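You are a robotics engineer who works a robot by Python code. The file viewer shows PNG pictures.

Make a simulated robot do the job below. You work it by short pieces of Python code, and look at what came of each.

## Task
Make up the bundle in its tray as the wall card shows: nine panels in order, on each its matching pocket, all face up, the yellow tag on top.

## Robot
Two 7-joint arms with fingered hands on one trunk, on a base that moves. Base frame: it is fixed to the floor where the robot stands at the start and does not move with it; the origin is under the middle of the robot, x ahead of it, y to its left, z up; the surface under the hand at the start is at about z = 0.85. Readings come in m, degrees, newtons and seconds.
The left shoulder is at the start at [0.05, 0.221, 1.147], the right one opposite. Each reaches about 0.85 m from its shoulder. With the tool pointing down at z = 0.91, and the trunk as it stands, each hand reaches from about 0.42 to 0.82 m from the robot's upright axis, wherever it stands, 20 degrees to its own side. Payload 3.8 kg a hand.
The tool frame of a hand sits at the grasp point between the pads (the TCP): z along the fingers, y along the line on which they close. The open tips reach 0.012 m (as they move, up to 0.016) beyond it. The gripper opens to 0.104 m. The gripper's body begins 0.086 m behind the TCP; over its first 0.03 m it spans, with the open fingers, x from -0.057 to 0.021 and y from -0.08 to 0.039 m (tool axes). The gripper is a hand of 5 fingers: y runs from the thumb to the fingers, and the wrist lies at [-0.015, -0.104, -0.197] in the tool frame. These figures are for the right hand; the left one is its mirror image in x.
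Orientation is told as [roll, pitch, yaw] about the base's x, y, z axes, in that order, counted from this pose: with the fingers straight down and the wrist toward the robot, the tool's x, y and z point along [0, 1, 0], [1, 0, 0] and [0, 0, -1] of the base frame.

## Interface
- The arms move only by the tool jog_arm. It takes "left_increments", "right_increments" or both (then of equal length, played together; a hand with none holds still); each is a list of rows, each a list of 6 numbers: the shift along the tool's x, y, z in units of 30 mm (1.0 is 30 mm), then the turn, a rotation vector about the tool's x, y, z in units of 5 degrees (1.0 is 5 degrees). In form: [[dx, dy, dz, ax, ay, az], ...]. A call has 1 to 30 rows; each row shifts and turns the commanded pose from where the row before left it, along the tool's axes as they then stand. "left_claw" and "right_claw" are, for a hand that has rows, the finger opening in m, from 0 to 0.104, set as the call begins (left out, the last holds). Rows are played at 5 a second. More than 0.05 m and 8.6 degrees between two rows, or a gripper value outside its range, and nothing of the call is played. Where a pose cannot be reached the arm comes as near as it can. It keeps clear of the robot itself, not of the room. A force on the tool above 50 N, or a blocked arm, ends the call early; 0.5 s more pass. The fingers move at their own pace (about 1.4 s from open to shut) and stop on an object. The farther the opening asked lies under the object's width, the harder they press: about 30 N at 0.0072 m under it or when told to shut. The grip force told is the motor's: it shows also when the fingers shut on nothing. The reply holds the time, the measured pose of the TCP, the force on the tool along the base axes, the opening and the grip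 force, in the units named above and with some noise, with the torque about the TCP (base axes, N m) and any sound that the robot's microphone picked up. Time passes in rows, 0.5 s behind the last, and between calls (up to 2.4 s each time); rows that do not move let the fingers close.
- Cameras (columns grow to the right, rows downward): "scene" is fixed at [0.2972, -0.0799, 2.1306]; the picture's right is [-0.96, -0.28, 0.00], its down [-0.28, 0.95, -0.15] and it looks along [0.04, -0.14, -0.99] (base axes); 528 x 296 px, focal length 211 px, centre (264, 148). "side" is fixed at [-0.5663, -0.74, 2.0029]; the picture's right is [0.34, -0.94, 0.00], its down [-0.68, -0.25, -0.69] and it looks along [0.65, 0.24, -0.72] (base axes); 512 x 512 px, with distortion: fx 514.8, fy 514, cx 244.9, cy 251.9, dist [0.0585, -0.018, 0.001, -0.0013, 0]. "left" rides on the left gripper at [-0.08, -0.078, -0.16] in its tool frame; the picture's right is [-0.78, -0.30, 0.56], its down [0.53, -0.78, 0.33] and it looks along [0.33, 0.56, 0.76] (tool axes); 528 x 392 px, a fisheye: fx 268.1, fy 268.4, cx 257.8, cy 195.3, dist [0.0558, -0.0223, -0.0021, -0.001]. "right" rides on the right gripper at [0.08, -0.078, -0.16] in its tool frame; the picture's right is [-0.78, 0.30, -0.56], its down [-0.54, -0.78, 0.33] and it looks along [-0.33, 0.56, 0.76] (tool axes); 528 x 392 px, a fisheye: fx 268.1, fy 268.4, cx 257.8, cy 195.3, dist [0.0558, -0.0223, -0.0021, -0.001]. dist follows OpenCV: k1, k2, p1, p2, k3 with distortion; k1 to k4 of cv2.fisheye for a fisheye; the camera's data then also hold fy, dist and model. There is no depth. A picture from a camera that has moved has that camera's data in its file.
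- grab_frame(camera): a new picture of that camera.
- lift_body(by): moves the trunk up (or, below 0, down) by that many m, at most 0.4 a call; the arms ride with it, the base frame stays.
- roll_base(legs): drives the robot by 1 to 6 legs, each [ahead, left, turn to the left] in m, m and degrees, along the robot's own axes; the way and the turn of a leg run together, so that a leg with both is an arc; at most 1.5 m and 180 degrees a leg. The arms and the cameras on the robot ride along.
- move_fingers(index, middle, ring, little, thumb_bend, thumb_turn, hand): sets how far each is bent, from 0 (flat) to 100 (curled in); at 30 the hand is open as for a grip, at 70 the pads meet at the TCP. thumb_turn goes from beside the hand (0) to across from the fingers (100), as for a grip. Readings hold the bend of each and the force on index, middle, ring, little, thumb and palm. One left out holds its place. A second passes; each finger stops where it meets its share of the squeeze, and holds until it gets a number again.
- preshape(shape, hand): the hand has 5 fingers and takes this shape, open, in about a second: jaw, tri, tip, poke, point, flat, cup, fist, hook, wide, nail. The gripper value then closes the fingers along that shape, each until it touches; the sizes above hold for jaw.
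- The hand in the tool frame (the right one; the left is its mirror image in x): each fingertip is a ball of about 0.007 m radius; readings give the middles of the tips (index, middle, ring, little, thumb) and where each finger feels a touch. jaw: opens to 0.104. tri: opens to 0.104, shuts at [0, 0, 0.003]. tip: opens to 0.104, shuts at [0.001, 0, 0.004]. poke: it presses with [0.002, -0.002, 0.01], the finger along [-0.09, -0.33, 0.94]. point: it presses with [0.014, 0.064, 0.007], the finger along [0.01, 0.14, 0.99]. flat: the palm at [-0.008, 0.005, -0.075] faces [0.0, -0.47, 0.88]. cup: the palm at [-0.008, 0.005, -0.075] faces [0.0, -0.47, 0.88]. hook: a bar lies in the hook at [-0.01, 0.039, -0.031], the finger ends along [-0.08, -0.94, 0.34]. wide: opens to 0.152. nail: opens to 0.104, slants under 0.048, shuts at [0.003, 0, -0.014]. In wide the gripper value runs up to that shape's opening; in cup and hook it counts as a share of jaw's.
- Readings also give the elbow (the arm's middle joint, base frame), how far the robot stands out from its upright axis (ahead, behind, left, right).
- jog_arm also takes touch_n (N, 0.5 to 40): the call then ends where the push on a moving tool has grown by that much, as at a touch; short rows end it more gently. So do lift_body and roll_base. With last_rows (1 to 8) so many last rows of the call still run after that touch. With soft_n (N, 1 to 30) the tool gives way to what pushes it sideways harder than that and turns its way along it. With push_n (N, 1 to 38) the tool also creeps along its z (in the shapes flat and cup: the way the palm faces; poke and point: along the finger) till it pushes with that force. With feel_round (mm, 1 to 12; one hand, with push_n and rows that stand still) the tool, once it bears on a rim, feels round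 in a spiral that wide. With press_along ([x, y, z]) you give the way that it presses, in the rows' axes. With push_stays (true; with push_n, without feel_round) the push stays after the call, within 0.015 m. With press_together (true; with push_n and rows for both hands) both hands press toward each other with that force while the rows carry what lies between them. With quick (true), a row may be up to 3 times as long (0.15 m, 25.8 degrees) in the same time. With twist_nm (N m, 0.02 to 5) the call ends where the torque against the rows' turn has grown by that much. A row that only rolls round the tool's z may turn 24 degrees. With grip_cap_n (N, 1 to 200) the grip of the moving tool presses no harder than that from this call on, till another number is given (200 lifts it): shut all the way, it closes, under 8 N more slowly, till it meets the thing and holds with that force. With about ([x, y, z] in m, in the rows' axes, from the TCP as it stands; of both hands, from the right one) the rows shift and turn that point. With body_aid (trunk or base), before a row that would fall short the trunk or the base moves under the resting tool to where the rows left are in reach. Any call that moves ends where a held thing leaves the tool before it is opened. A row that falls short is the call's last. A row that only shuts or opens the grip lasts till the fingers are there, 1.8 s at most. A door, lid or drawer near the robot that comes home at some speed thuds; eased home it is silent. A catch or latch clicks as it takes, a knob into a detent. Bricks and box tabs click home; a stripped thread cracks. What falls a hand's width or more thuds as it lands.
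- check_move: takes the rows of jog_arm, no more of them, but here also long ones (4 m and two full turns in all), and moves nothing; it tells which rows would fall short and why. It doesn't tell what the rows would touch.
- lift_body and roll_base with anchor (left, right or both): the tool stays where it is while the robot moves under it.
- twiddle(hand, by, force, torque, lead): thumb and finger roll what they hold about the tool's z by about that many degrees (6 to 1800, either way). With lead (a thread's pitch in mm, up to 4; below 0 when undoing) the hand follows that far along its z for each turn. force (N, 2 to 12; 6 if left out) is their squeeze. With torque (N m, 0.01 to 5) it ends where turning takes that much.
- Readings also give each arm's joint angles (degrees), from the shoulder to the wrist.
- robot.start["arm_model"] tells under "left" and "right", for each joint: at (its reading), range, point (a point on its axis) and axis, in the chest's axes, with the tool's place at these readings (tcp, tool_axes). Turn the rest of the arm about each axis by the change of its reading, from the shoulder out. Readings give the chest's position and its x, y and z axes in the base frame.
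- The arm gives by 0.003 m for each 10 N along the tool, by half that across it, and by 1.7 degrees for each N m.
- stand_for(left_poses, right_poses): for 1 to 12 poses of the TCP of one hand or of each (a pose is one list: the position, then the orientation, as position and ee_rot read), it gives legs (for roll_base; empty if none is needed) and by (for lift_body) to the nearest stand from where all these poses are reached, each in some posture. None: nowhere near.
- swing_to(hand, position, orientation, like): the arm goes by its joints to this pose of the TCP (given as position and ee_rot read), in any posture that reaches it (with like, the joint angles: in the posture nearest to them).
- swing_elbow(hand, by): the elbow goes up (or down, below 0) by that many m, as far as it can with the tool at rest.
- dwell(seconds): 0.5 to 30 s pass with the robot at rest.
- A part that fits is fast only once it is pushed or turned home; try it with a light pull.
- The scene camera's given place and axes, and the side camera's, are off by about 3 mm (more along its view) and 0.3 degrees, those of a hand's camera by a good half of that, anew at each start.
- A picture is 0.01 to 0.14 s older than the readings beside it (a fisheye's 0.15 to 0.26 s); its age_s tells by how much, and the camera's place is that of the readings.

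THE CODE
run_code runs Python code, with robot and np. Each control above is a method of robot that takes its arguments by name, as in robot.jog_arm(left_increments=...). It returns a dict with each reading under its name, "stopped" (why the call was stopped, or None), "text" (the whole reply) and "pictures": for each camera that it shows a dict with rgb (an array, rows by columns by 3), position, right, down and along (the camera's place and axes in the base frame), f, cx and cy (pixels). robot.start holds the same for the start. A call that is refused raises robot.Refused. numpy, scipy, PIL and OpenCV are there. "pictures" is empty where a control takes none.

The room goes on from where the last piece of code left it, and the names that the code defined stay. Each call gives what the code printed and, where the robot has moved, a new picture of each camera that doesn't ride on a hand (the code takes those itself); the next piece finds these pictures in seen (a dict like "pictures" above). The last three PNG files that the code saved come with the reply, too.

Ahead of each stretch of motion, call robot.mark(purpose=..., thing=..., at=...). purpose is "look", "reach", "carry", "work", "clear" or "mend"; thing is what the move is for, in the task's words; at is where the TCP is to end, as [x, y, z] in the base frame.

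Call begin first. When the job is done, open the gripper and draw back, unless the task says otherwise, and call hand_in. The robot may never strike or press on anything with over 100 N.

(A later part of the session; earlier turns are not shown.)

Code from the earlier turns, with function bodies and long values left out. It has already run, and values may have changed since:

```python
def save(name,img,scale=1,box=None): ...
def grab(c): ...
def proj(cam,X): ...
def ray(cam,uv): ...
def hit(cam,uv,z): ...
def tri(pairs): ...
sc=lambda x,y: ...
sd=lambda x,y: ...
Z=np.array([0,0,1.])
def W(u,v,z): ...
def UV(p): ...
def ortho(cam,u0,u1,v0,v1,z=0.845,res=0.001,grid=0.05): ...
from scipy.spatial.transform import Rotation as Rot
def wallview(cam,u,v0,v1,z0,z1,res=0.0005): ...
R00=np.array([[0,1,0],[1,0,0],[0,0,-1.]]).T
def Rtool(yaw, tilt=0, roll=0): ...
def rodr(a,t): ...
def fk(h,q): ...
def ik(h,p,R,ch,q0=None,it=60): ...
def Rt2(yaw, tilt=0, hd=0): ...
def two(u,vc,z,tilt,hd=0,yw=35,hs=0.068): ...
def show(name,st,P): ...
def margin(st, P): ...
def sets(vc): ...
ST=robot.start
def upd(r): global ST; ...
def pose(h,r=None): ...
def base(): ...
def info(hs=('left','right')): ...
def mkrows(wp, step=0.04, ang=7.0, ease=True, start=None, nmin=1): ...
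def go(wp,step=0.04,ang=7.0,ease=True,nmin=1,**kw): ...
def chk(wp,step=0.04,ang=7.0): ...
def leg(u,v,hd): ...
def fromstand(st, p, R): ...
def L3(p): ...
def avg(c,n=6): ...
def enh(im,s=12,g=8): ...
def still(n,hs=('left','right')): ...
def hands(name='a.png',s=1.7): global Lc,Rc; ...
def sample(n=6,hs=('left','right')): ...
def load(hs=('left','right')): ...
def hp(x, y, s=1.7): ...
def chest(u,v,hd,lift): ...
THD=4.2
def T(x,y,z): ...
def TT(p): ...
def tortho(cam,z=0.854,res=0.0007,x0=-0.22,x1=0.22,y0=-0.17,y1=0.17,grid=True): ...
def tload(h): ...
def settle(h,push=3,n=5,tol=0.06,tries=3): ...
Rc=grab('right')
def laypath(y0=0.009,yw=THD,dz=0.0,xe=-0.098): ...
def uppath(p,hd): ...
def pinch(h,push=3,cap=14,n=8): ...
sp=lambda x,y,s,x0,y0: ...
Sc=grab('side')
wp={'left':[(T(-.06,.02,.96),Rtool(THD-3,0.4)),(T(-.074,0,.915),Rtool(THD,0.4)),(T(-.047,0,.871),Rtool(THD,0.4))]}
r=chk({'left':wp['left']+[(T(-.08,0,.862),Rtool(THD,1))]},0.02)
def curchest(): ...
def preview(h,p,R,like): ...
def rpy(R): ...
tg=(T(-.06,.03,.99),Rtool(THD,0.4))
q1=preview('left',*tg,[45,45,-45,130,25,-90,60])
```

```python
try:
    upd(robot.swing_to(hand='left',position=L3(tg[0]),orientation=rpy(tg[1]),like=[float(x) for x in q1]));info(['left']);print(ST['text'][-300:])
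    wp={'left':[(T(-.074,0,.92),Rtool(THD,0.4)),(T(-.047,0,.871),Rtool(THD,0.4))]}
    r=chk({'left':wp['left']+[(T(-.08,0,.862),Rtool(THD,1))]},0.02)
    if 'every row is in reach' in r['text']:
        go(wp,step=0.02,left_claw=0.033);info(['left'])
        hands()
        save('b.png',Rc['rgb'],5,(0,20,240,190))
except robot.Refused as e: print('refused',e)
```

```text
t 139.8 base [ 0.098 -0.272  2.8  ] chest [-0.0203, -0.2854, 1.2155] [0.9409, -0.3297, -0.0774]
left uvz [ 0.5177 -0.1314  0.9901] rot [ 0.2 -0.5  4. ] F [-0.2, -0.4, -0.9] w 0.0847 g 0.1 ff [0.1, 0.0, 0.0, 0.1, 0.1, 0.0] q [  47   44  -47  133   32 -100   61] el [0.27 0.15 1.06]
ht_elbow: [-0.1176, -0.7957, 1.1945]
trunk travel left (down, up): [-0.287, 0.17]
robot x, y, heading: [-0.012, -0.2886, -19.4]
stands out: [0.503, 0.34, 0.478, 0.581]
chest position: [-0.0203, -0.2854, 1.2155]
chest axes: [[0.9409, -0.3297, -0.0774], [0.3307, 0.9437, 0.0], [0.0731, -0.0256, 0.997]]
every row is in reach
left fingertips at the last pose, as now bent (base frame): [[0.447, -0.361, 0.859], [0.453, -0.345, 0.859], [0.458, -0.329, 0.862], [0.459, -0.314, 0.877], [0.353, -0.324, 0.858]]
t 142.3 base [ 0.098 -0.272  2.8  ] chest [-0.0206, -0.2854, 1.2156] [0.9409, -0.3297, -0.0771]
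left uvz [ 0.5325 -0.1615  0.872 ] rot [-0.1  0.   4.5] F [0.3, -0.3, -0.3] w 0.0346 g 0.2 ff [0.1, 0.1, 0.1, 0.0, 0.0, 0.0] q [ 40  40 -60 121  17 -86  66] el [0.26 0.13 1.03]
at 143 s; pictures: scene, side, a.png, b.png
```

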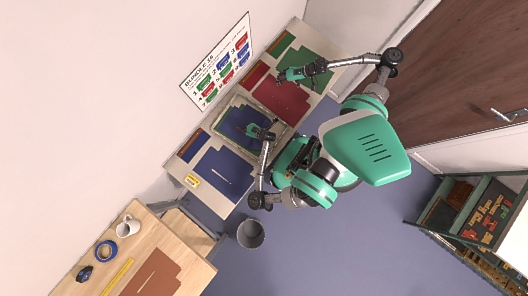

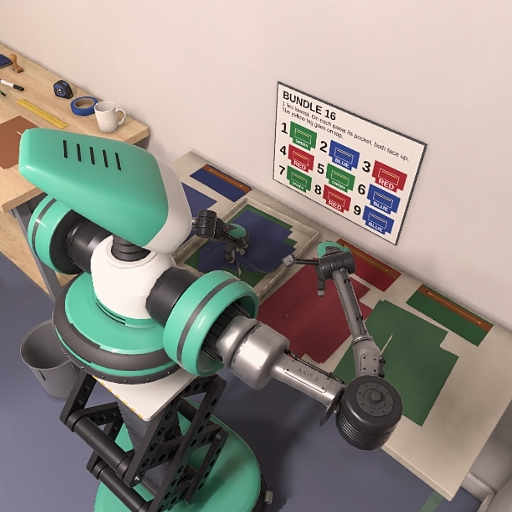

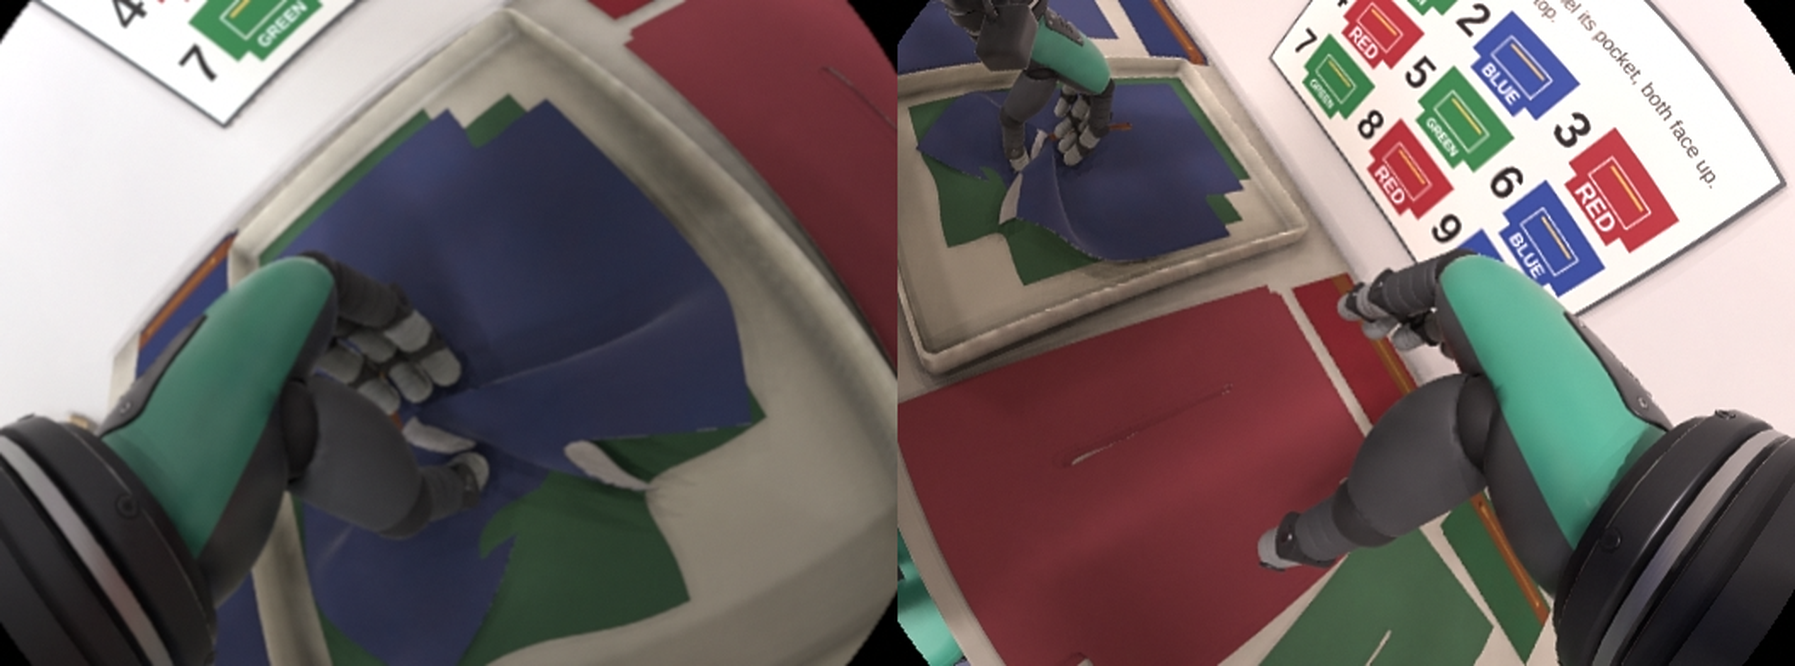

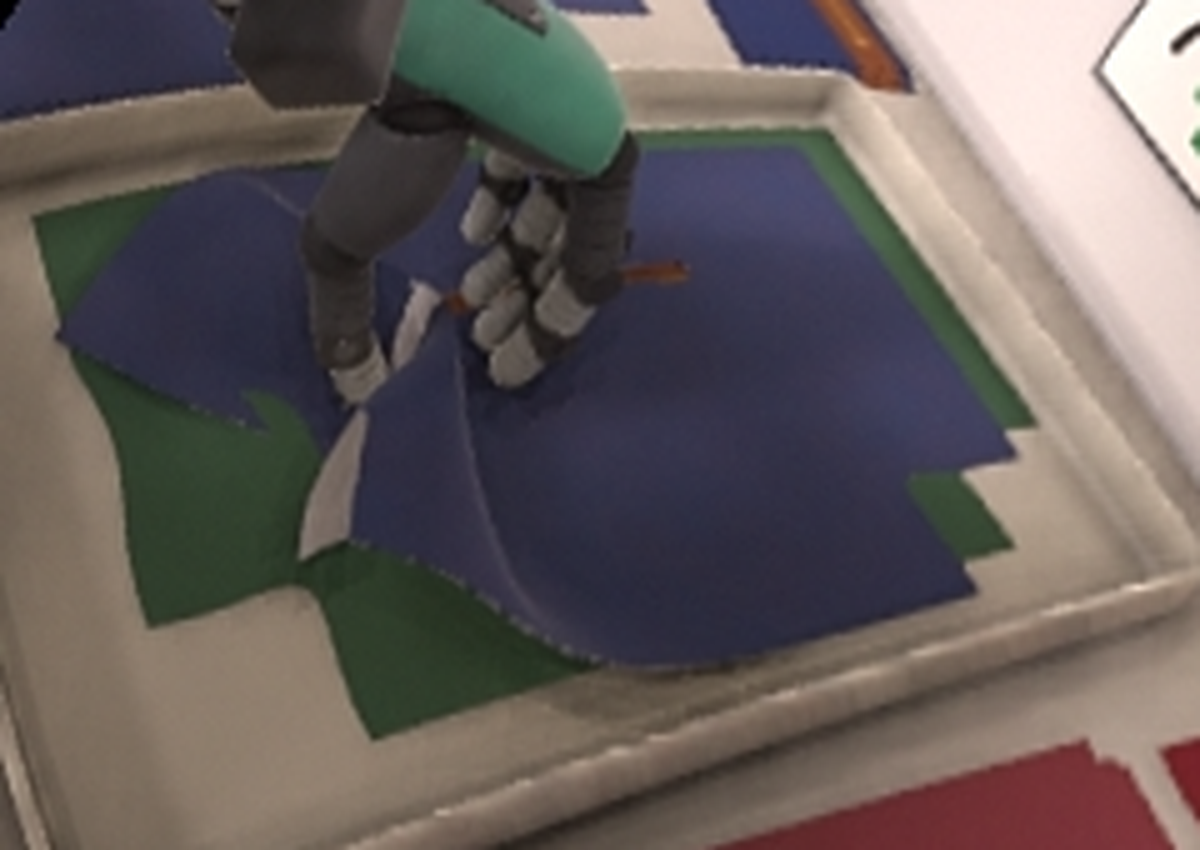

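```python
settle('left',push=3.5,n=6,tol=0.035,tries=2);info(['left'])
hands();save('b.png',Rc['rgb'],5,(0,20,240,190))
```

```text
settle F 4.3 tx 0.044 z 0.8676 [-0.1, -0.1, -17.6]
  settle F 3.2 tx -0.025 z 0.8672 [-0.1, -0.2, -17.7]
t 147.6 base [ 0.098 -0.272  2.8  ] chest [-0.0198, -0.2851, 1.2148] [0.941, -0.3297, -0.077]
left uvz [ 0.5338 -0.1604  0.8672] rot [-0.1 -0.2  4.5] F [0.0, 0.2, 3.2] w 0.0299 g 3.5 ff [0.0, 0.1, 0.0, 0.1, 0.0, 0.0] q [ 40  40 -60 121  16 -85  66] el [0.26 0.13 1.02]
at 148 s; pictures: scene, side, a.png, b.png
```

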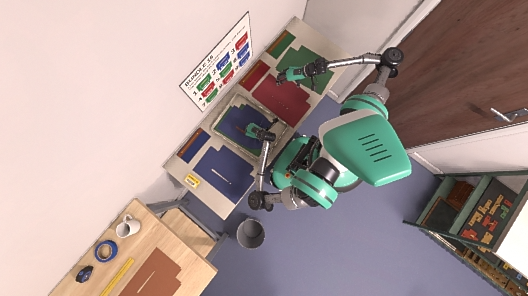

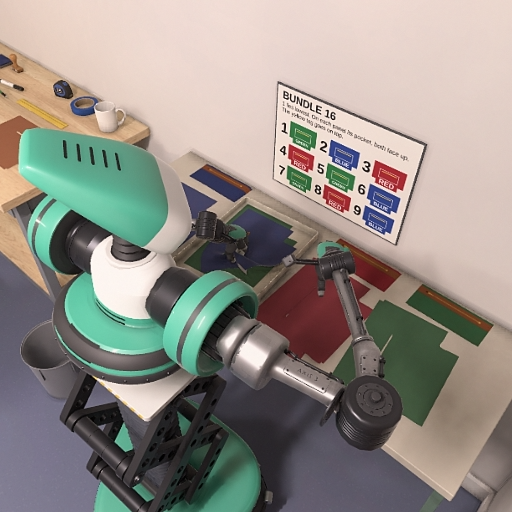

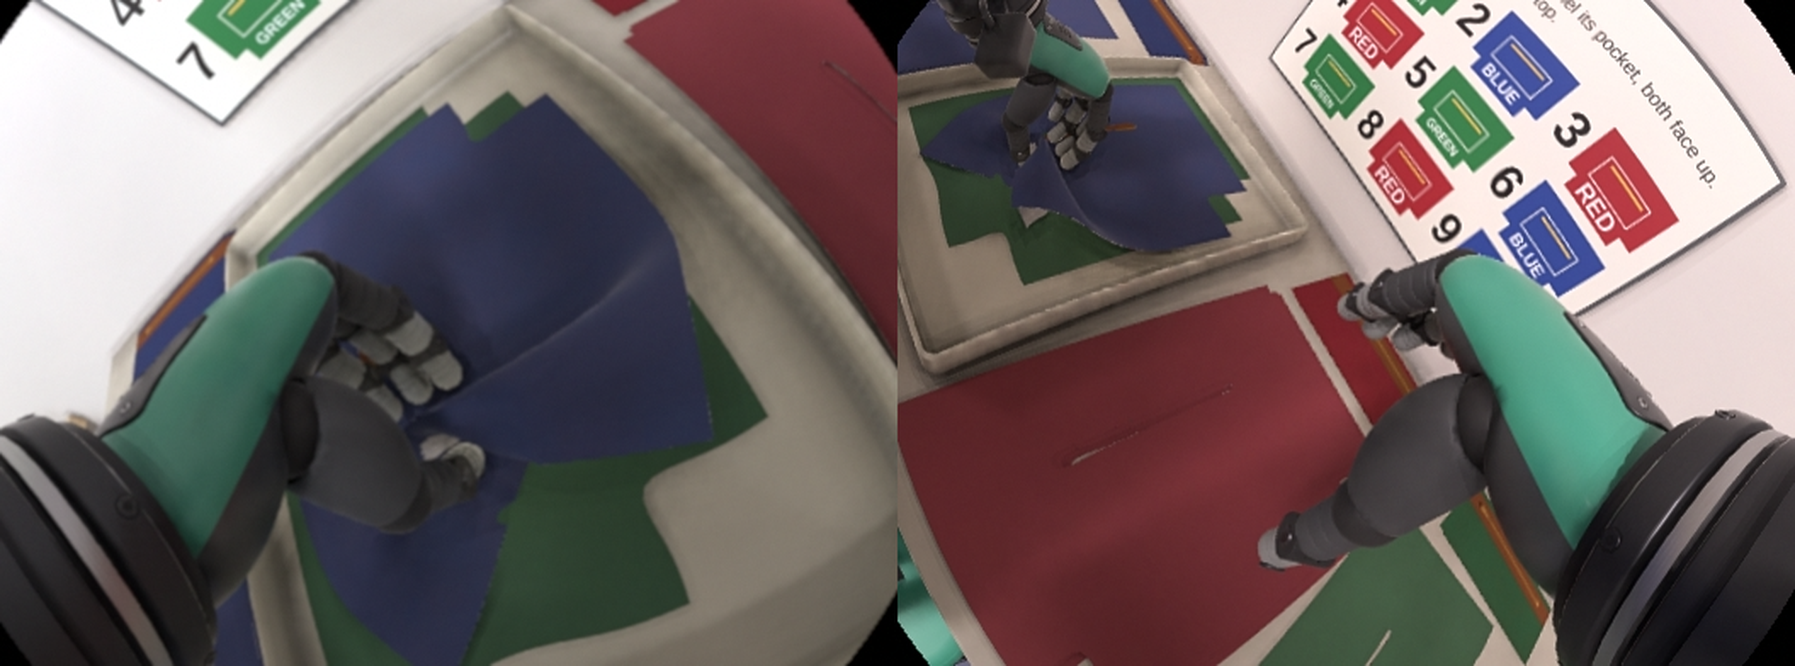

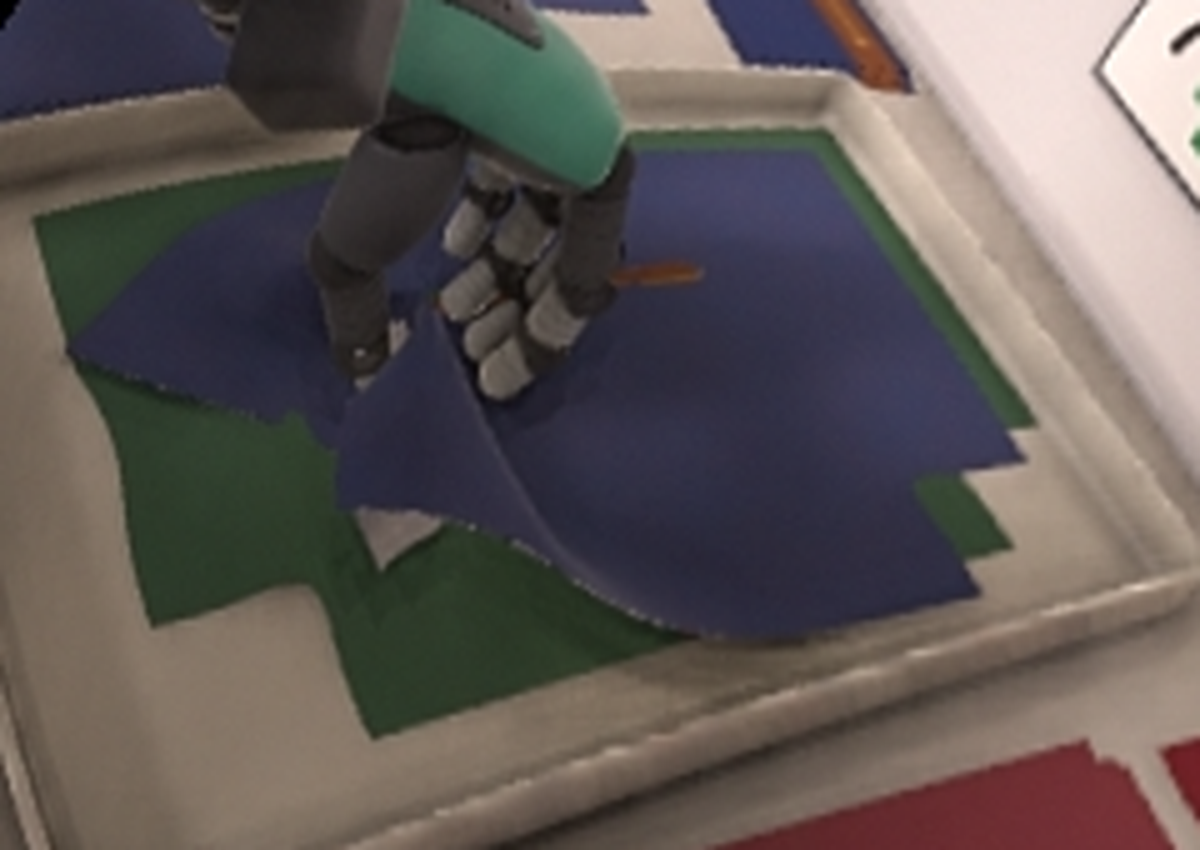

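```python
rows=[[0,-0.008/0.03,0,-0.015,0,0]]*4+[[0]*6]*2
upd(robot.jog_arm(left_increments=rows,left_claw=0.097,push_n=3.5));info(['left']);load(['left'])
hands();save('b.png',Rc['rgb'],5,(0,20,240,190))
```

```text
t 151.6 base [ 0.098 -0.272  2.8  ] chest [-0.0197, -0.2851, 1.2148] [0.941, -0.3297, -0.077]
left uvz [ 0.5016 -0.1625  0.8663] rot [-0.3 -0.7  4.5] F [0.4, -1.1, 3.6] w 0.0946 g 0.1 ff [0.0, 0.0, 0.0, 0.1, 0.0, 0.1] q [ 36  42 -61 127  13 -87  69] el [0.25 0.14 1.02]
left Ftool [ 0.14  0.24 -2.59] Ttool [-0.171  0.023  0.021] load y 0.066 tips [[-0.0063, 0.0553, 0.0037], [0.0113, 0.0575, 0.0032]] [0.0001, -0.0567, 0.0025]
at 152 s; pictures: scene, side, a.png, b.png
```

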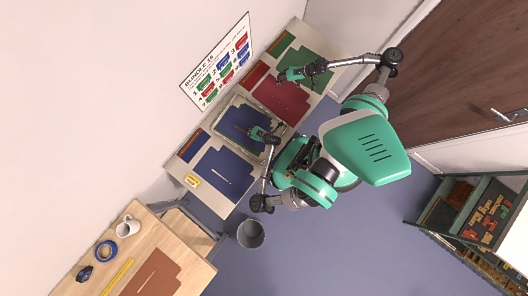

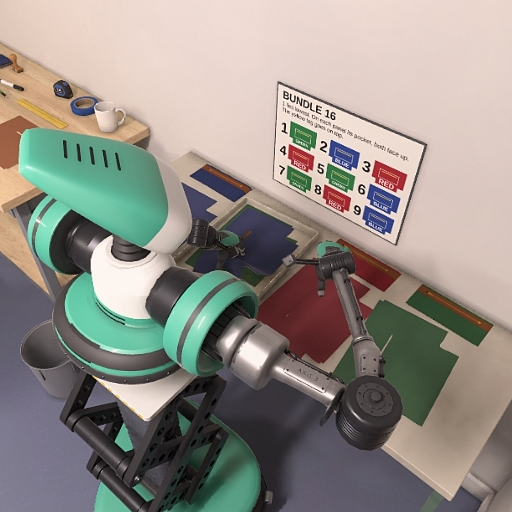

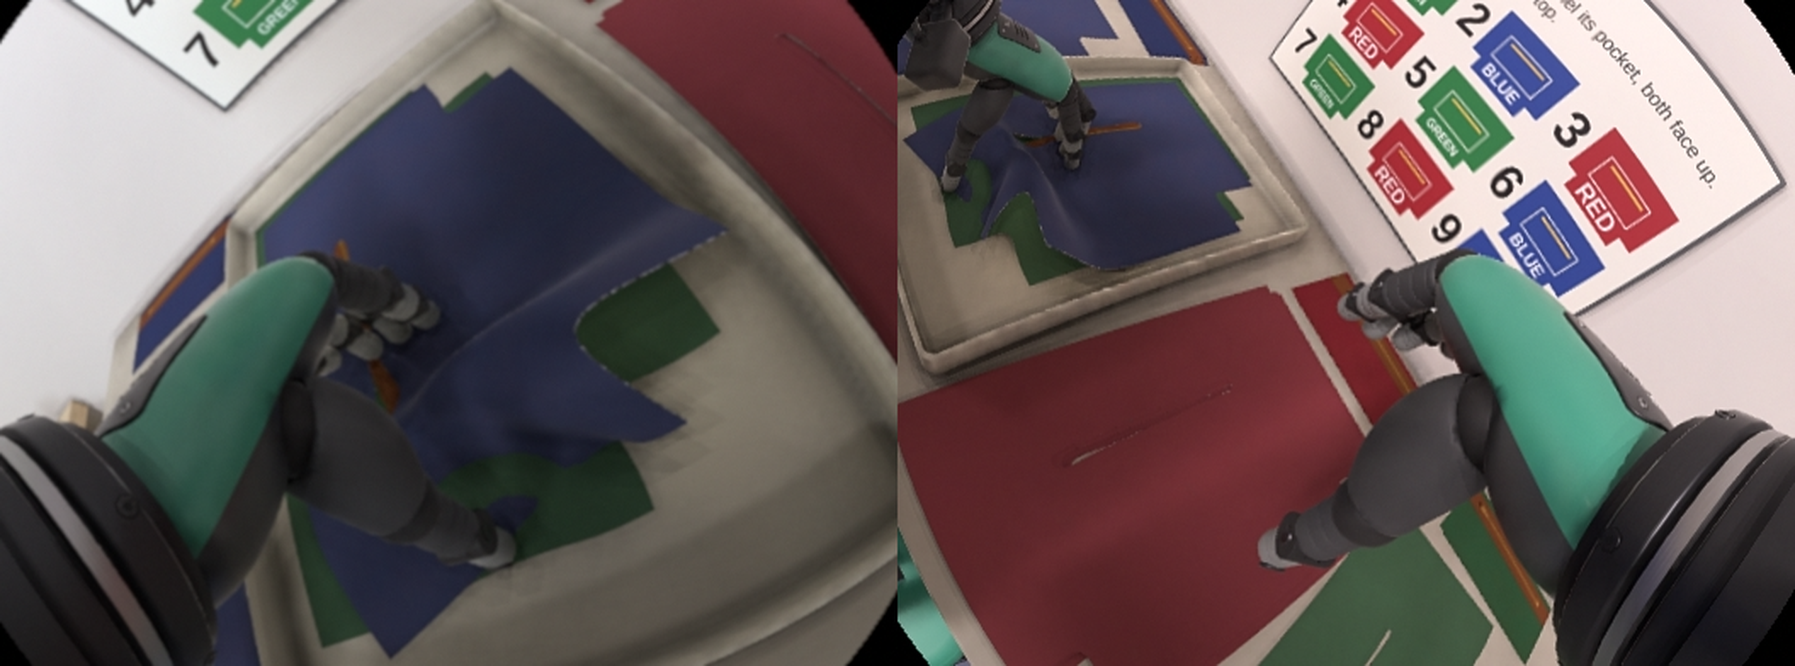

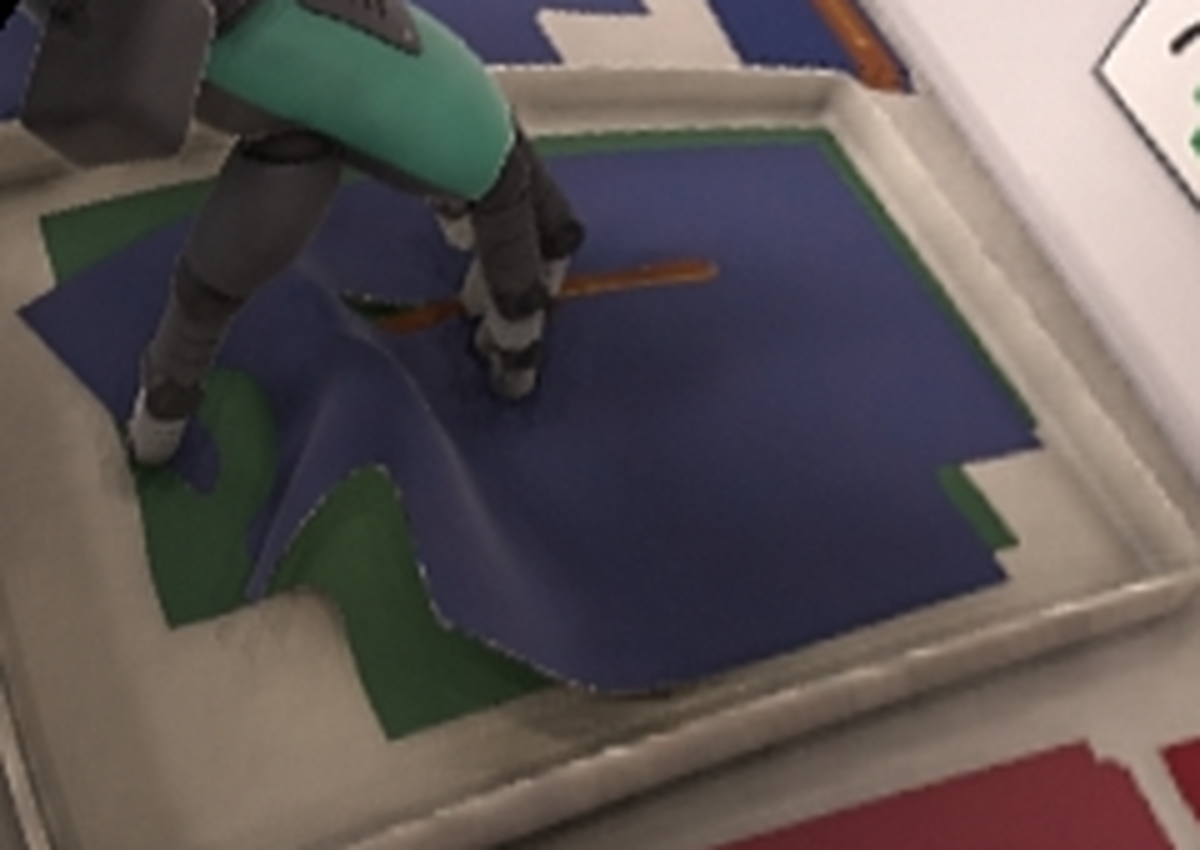

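```python
pl,Rl=pose('left')
go({'left':[(pl+0.03*Z,Rl),(T(-.06,.035,.95),Rtool(THD,0))]},step=0.03);info(['left'])
Sc=grab('side');hands()
save('b.png',Rc['rgb'],5,(0,20,240,190));save('c.png',np.hstack([tortho(c,z=0.857) for c in (Lc,Rc,Sc)]))
```

```text
t 156.1 base [ 0.098 -0.272  2.8  ] chest [-0.0195, -0.2851, 1.2148] [0.9409, -0.3297, -0.0772]
left uvz [ 0.518  -0.1275  0.948 ] rot [0.  0.2 4. ] F [-0.5, -0.5, -0.2] w 0.0941 g 0.0 ff [0.0, 0.0, 0.0, 0.0, 0.0, 0.0] q [ 42  46 -50 131  28 -94  62] el [0.26 0.16 1.05]
at 157 s; pictures: scene, side, a.png, b.png, c.png
```

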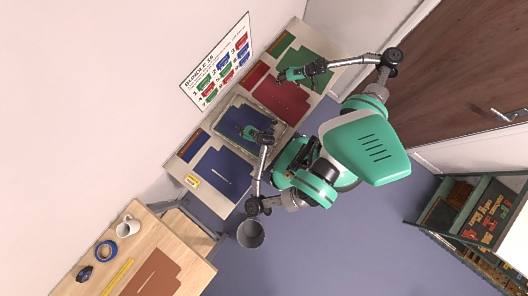

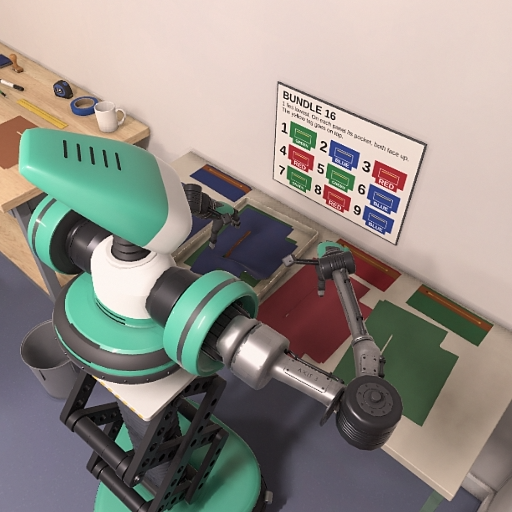

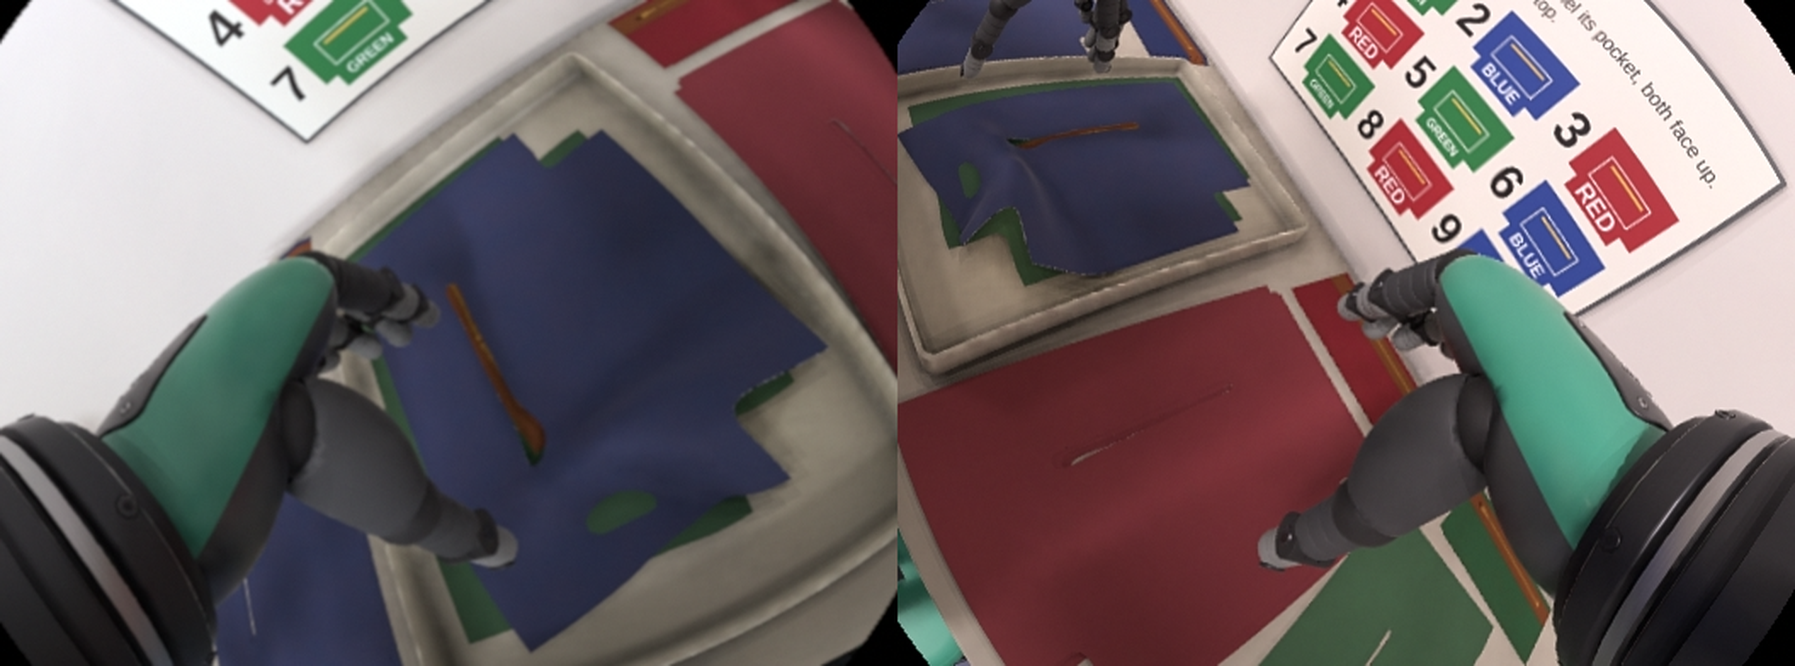

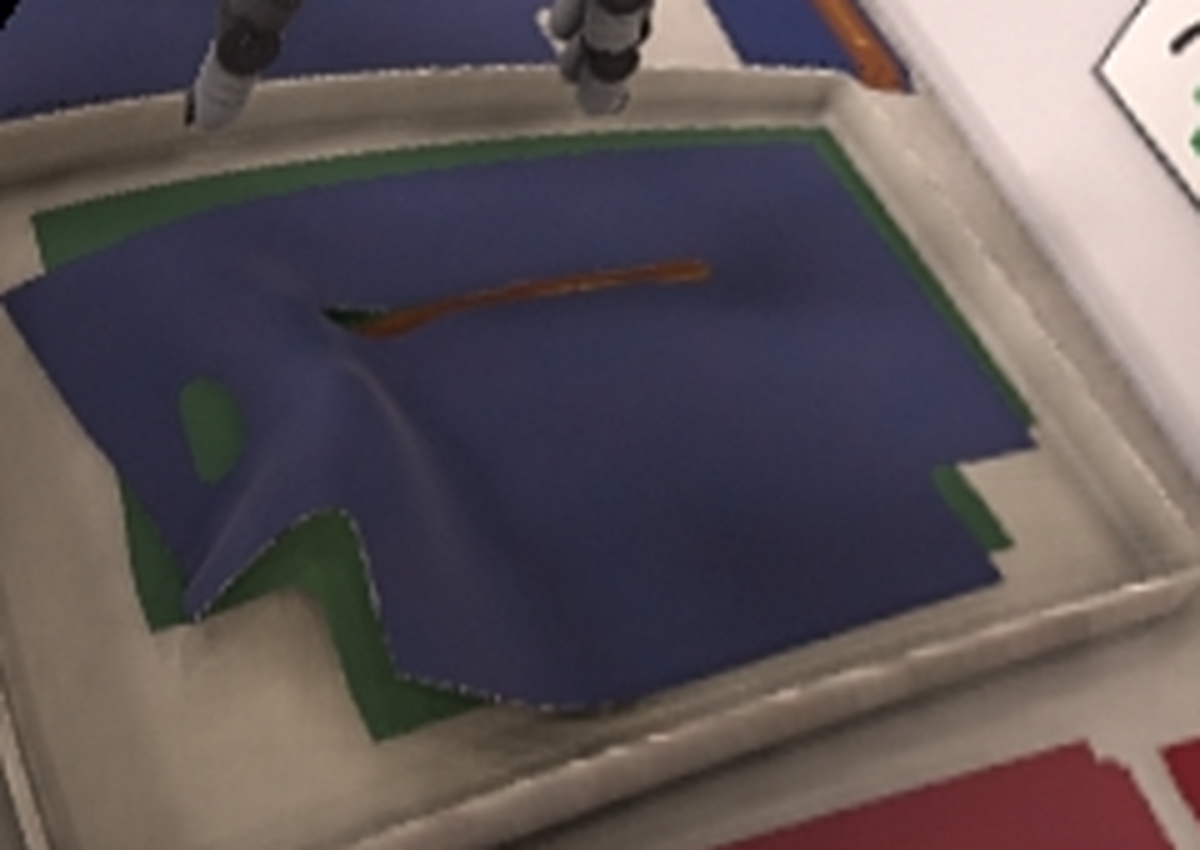

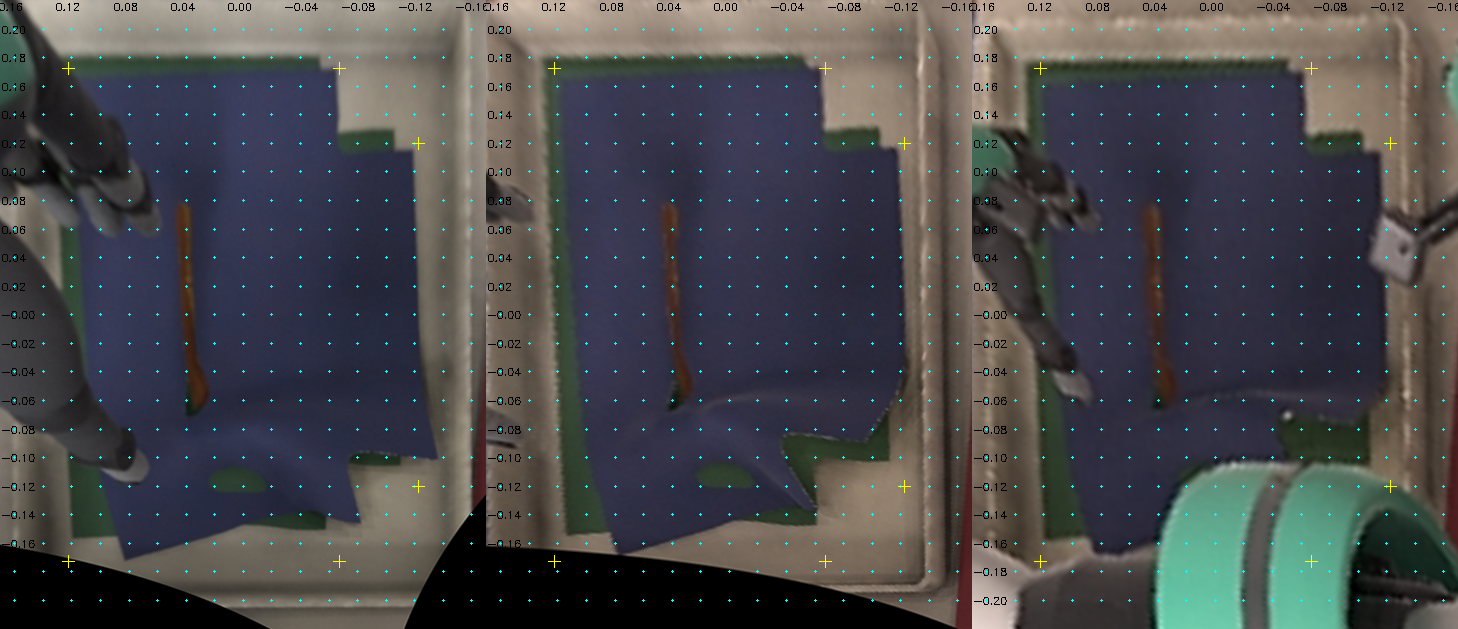

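```python
Sc=grab('side');hands()
save('a.png',Rc['rgb'],5,(0,20,240,190));save('c.png',np.hstack([tortho(c,z=0.857) for c in (Lc,Rc,Sc)]))
for n,prs in [('notch inner',[hp(737,405),hp(1017,208)]),('tab corner',[hp(827,349),hp(1033,263)]),('notch corner',[hp(790,480),hp(962,243)]),('slit end',[hp(535,465),hp(1008,141)]),('slit far',[hp(453,284),hp(1138,125)])]:
    X,res=tri(prs);print(n,np.round(TT(X),3),res)
```

```text
notch inner [-0.102 -0.073  0.899] [array([-1.3, -4.4]), array([-2.7,  0.4])]
tab corner [-0.105 -0.121  0.899] [array([-0.9, -2.6]), array([-1.7,  0.4])]
notch corner [-0.143 -0.078  0.884] [array([-0.6, -2.8]), array([-1.8,  0.1])]
slit end [-0.07   0.036  0.861] [array([-0.4, -1.7]), array([-1.1,  0.1])]
slit far [0.074 0.038 0.86 ] [array([-0.3, -0.4]), array([-0.3,  0.2])]
at 159 s; pictures: a.png, c.png
```

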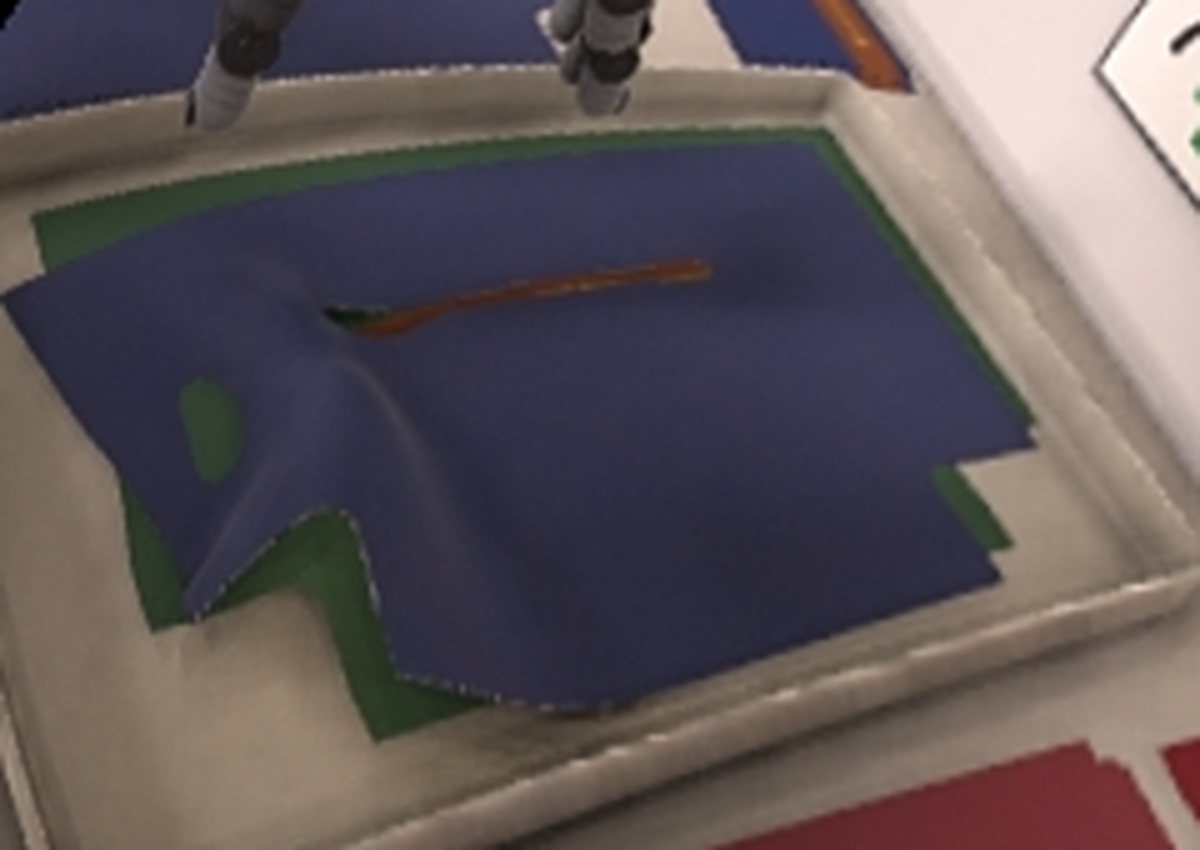

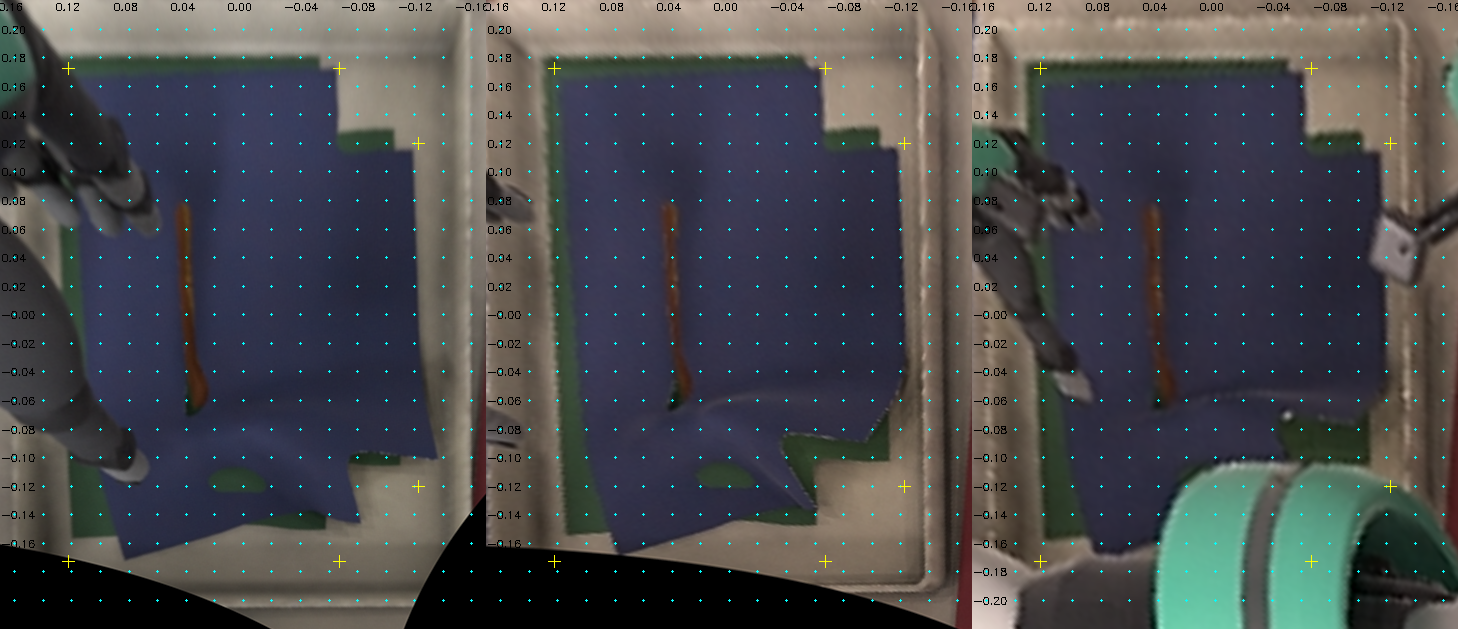

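```python
robot.mark(purpose='mend',thing='blue panel',at=L3(T(-.095,-.05,.868)))
wp={'left':[(T(-.072,-.03,.94),Rtool(THD,0)),(T(-.076,-.05,.91),Rtool(THD,0)),(T(-.095,-.052,.869),Rtool(THD,0))]}
r=chk(wp,0.015)
go(wp,step=0.015,left_claw=0.012,grip_cap_n=200);info(['left'])
hands();save('b.png',Rc['rgb'],5,(0,20,240,190))
```

```text
every row is in reach
left fingertips at the last pose, as now bent (base frame): [[0.422, -0.407, 0.865], [0.428, -0.391, 0.865], [0.433, -0.375, 0.869], [0.434, -0.36, 0.885], [0.317, -0.368, 0.867]]
t 161.8 base [ 0.098 -0.272  2.8  ] chest [-0.0192, -0.2847, 1.2156] [0.9409, -0.3297, -0.0774]
left uvz [ 0.4891 -0.2156  0.8685] rot [0.  0.2 4. ] F [0.2, -0.9, -0.9] w 0.0105 g 0.1 ff [0.0, 0.0, 0.0, 0.1, 0.0, 0.1] q [ 39  33 -66 124  11 -94  71] el [0.27 0.09 1.01]
at 162 s; pictures: scene, side, a.png, b.png
```

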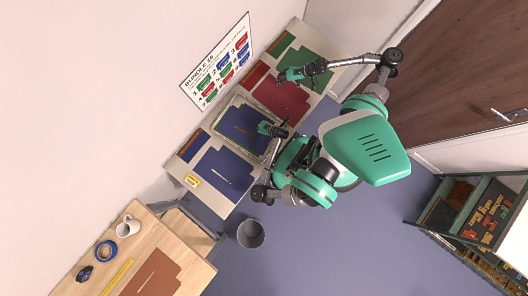

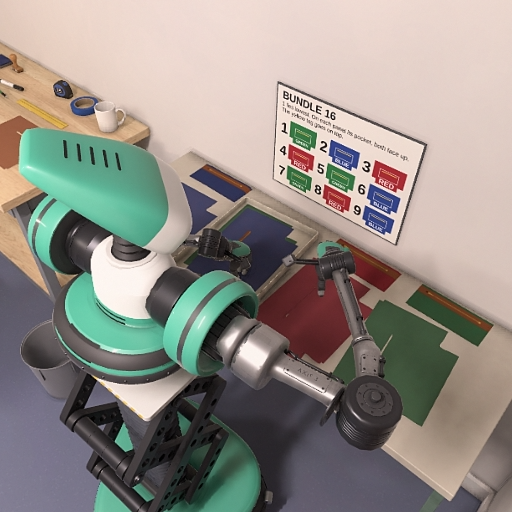

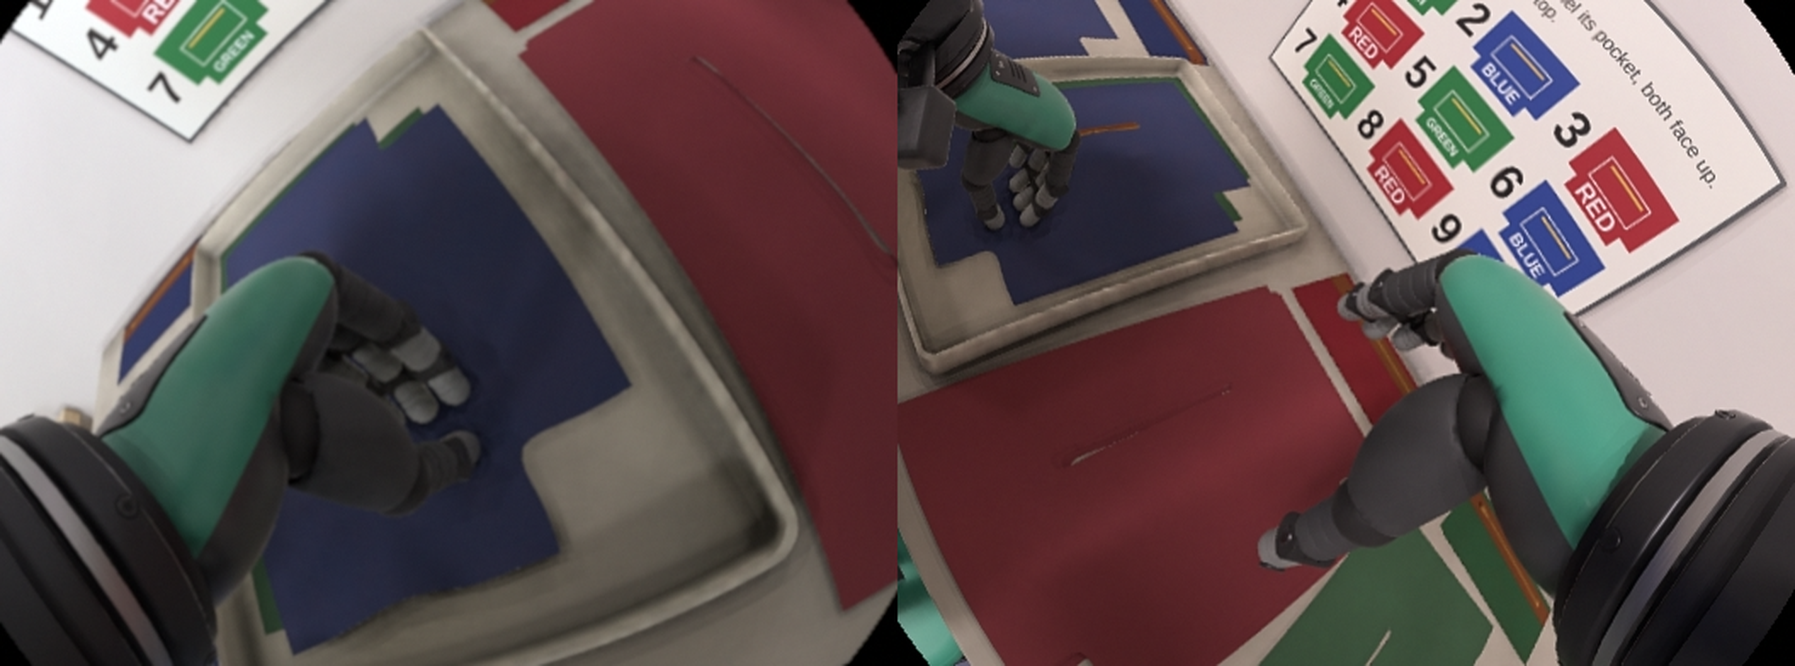

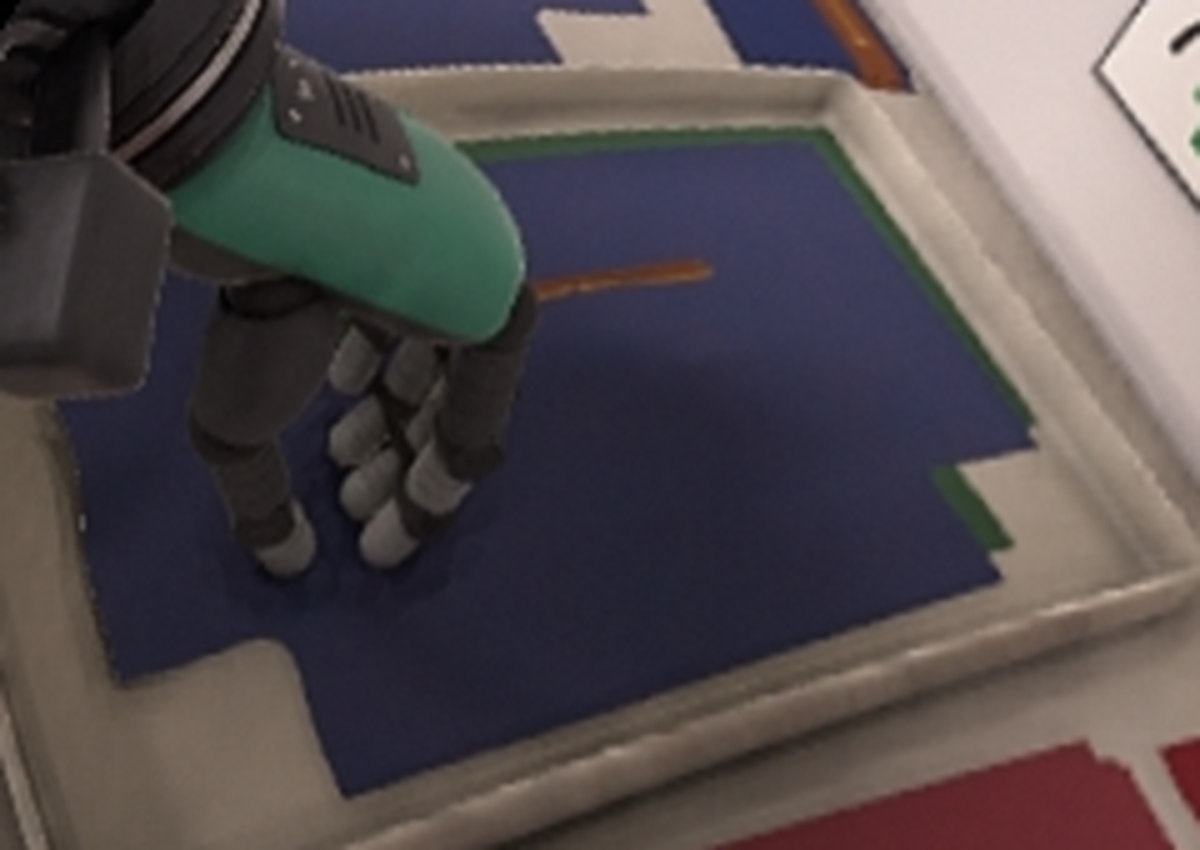

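```python
SB=(0.135,-0.04,0)
preK=(W(.70,.15,.965),Rtool(-70,0))
pl,Rl=pose('left')
wp={'left':[(pl+0.035*Z,Rl),(W(.56,-.15,.955),Rtool(-25,0)),fromstand(SB,*preK)]}
r=chk(wp)
robot.mark(purpose='reach',thing='blue pocket',at=L3(W(.757,.147,.866)))
go(wp,left_claw=0.07);info(['left'])
Sc=grab('side');hands()
save('b.png',Rc['rgb'],5,(0,20,240,190));save('c.png',Sc['rgb'],4,(40,280,300,512))
for z in (.7,.78,.86): print(z,[np.round(UV(hit(Sc,p,z)),3) for p in ((197,377),(143,428))])
print(np.round(ik('left',W(.757,.147,.863),Rtool(-75),chest(*SB,0.06),q0=[65,30,-35,50,70,-70,-70])[0]),ik('left',W(.757,.147,.863),Rtool(-75),chest(*SB,0.06),q0=[65,30,-35,50,70,-70,-70])[1])
```

```text
every row is in reach
left fingertips at the last pose, as now bent (base frame): [[0.577, -0.309, 0.962], [0.595, -0.309, 0.962], [0.611, -0.309, 0.966], [0.626, -0.311, 0.978], [0.583, -0.282, 0.963]]
t 167.2 base [ 0.098 -0.272  2.8  ] chest [-0.0191, -0.2847, 1.2157] [0.9409, -0.3296, -0.0775]
left uvz [ 0.6511 -0.0524  0.9666] rot [ -0.1  -0.2 -67.1] F [0.0, -0.6, 0.8] w 0.0727 g 0.1 ff [0.0, 0.0, 0.0, 0.0, 0.0, 0.0] q [ 61  41 -45  78  88 -78 -46] el [0.31 0.14 1.1 ]
0.7 [array([ 0.228, -0.288,  0.7  ]), array([ 0.029, -0.291,  0.7  ])]
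0.78 [array([ 0.199, -0.326,  0.78 ]), array([ 0.012, -0.328,  0.78 ])]
0.86 [array([ 0.17 , -0.363,  0.86 ]), array([-0.004, -0.365,  0.86 ])]
[ 62.  21. -37.  44.  76. -78. -72.] 4.764282798464131e-05
at 168 s; pictures: scene, side, a.png, b.png, c.png
```

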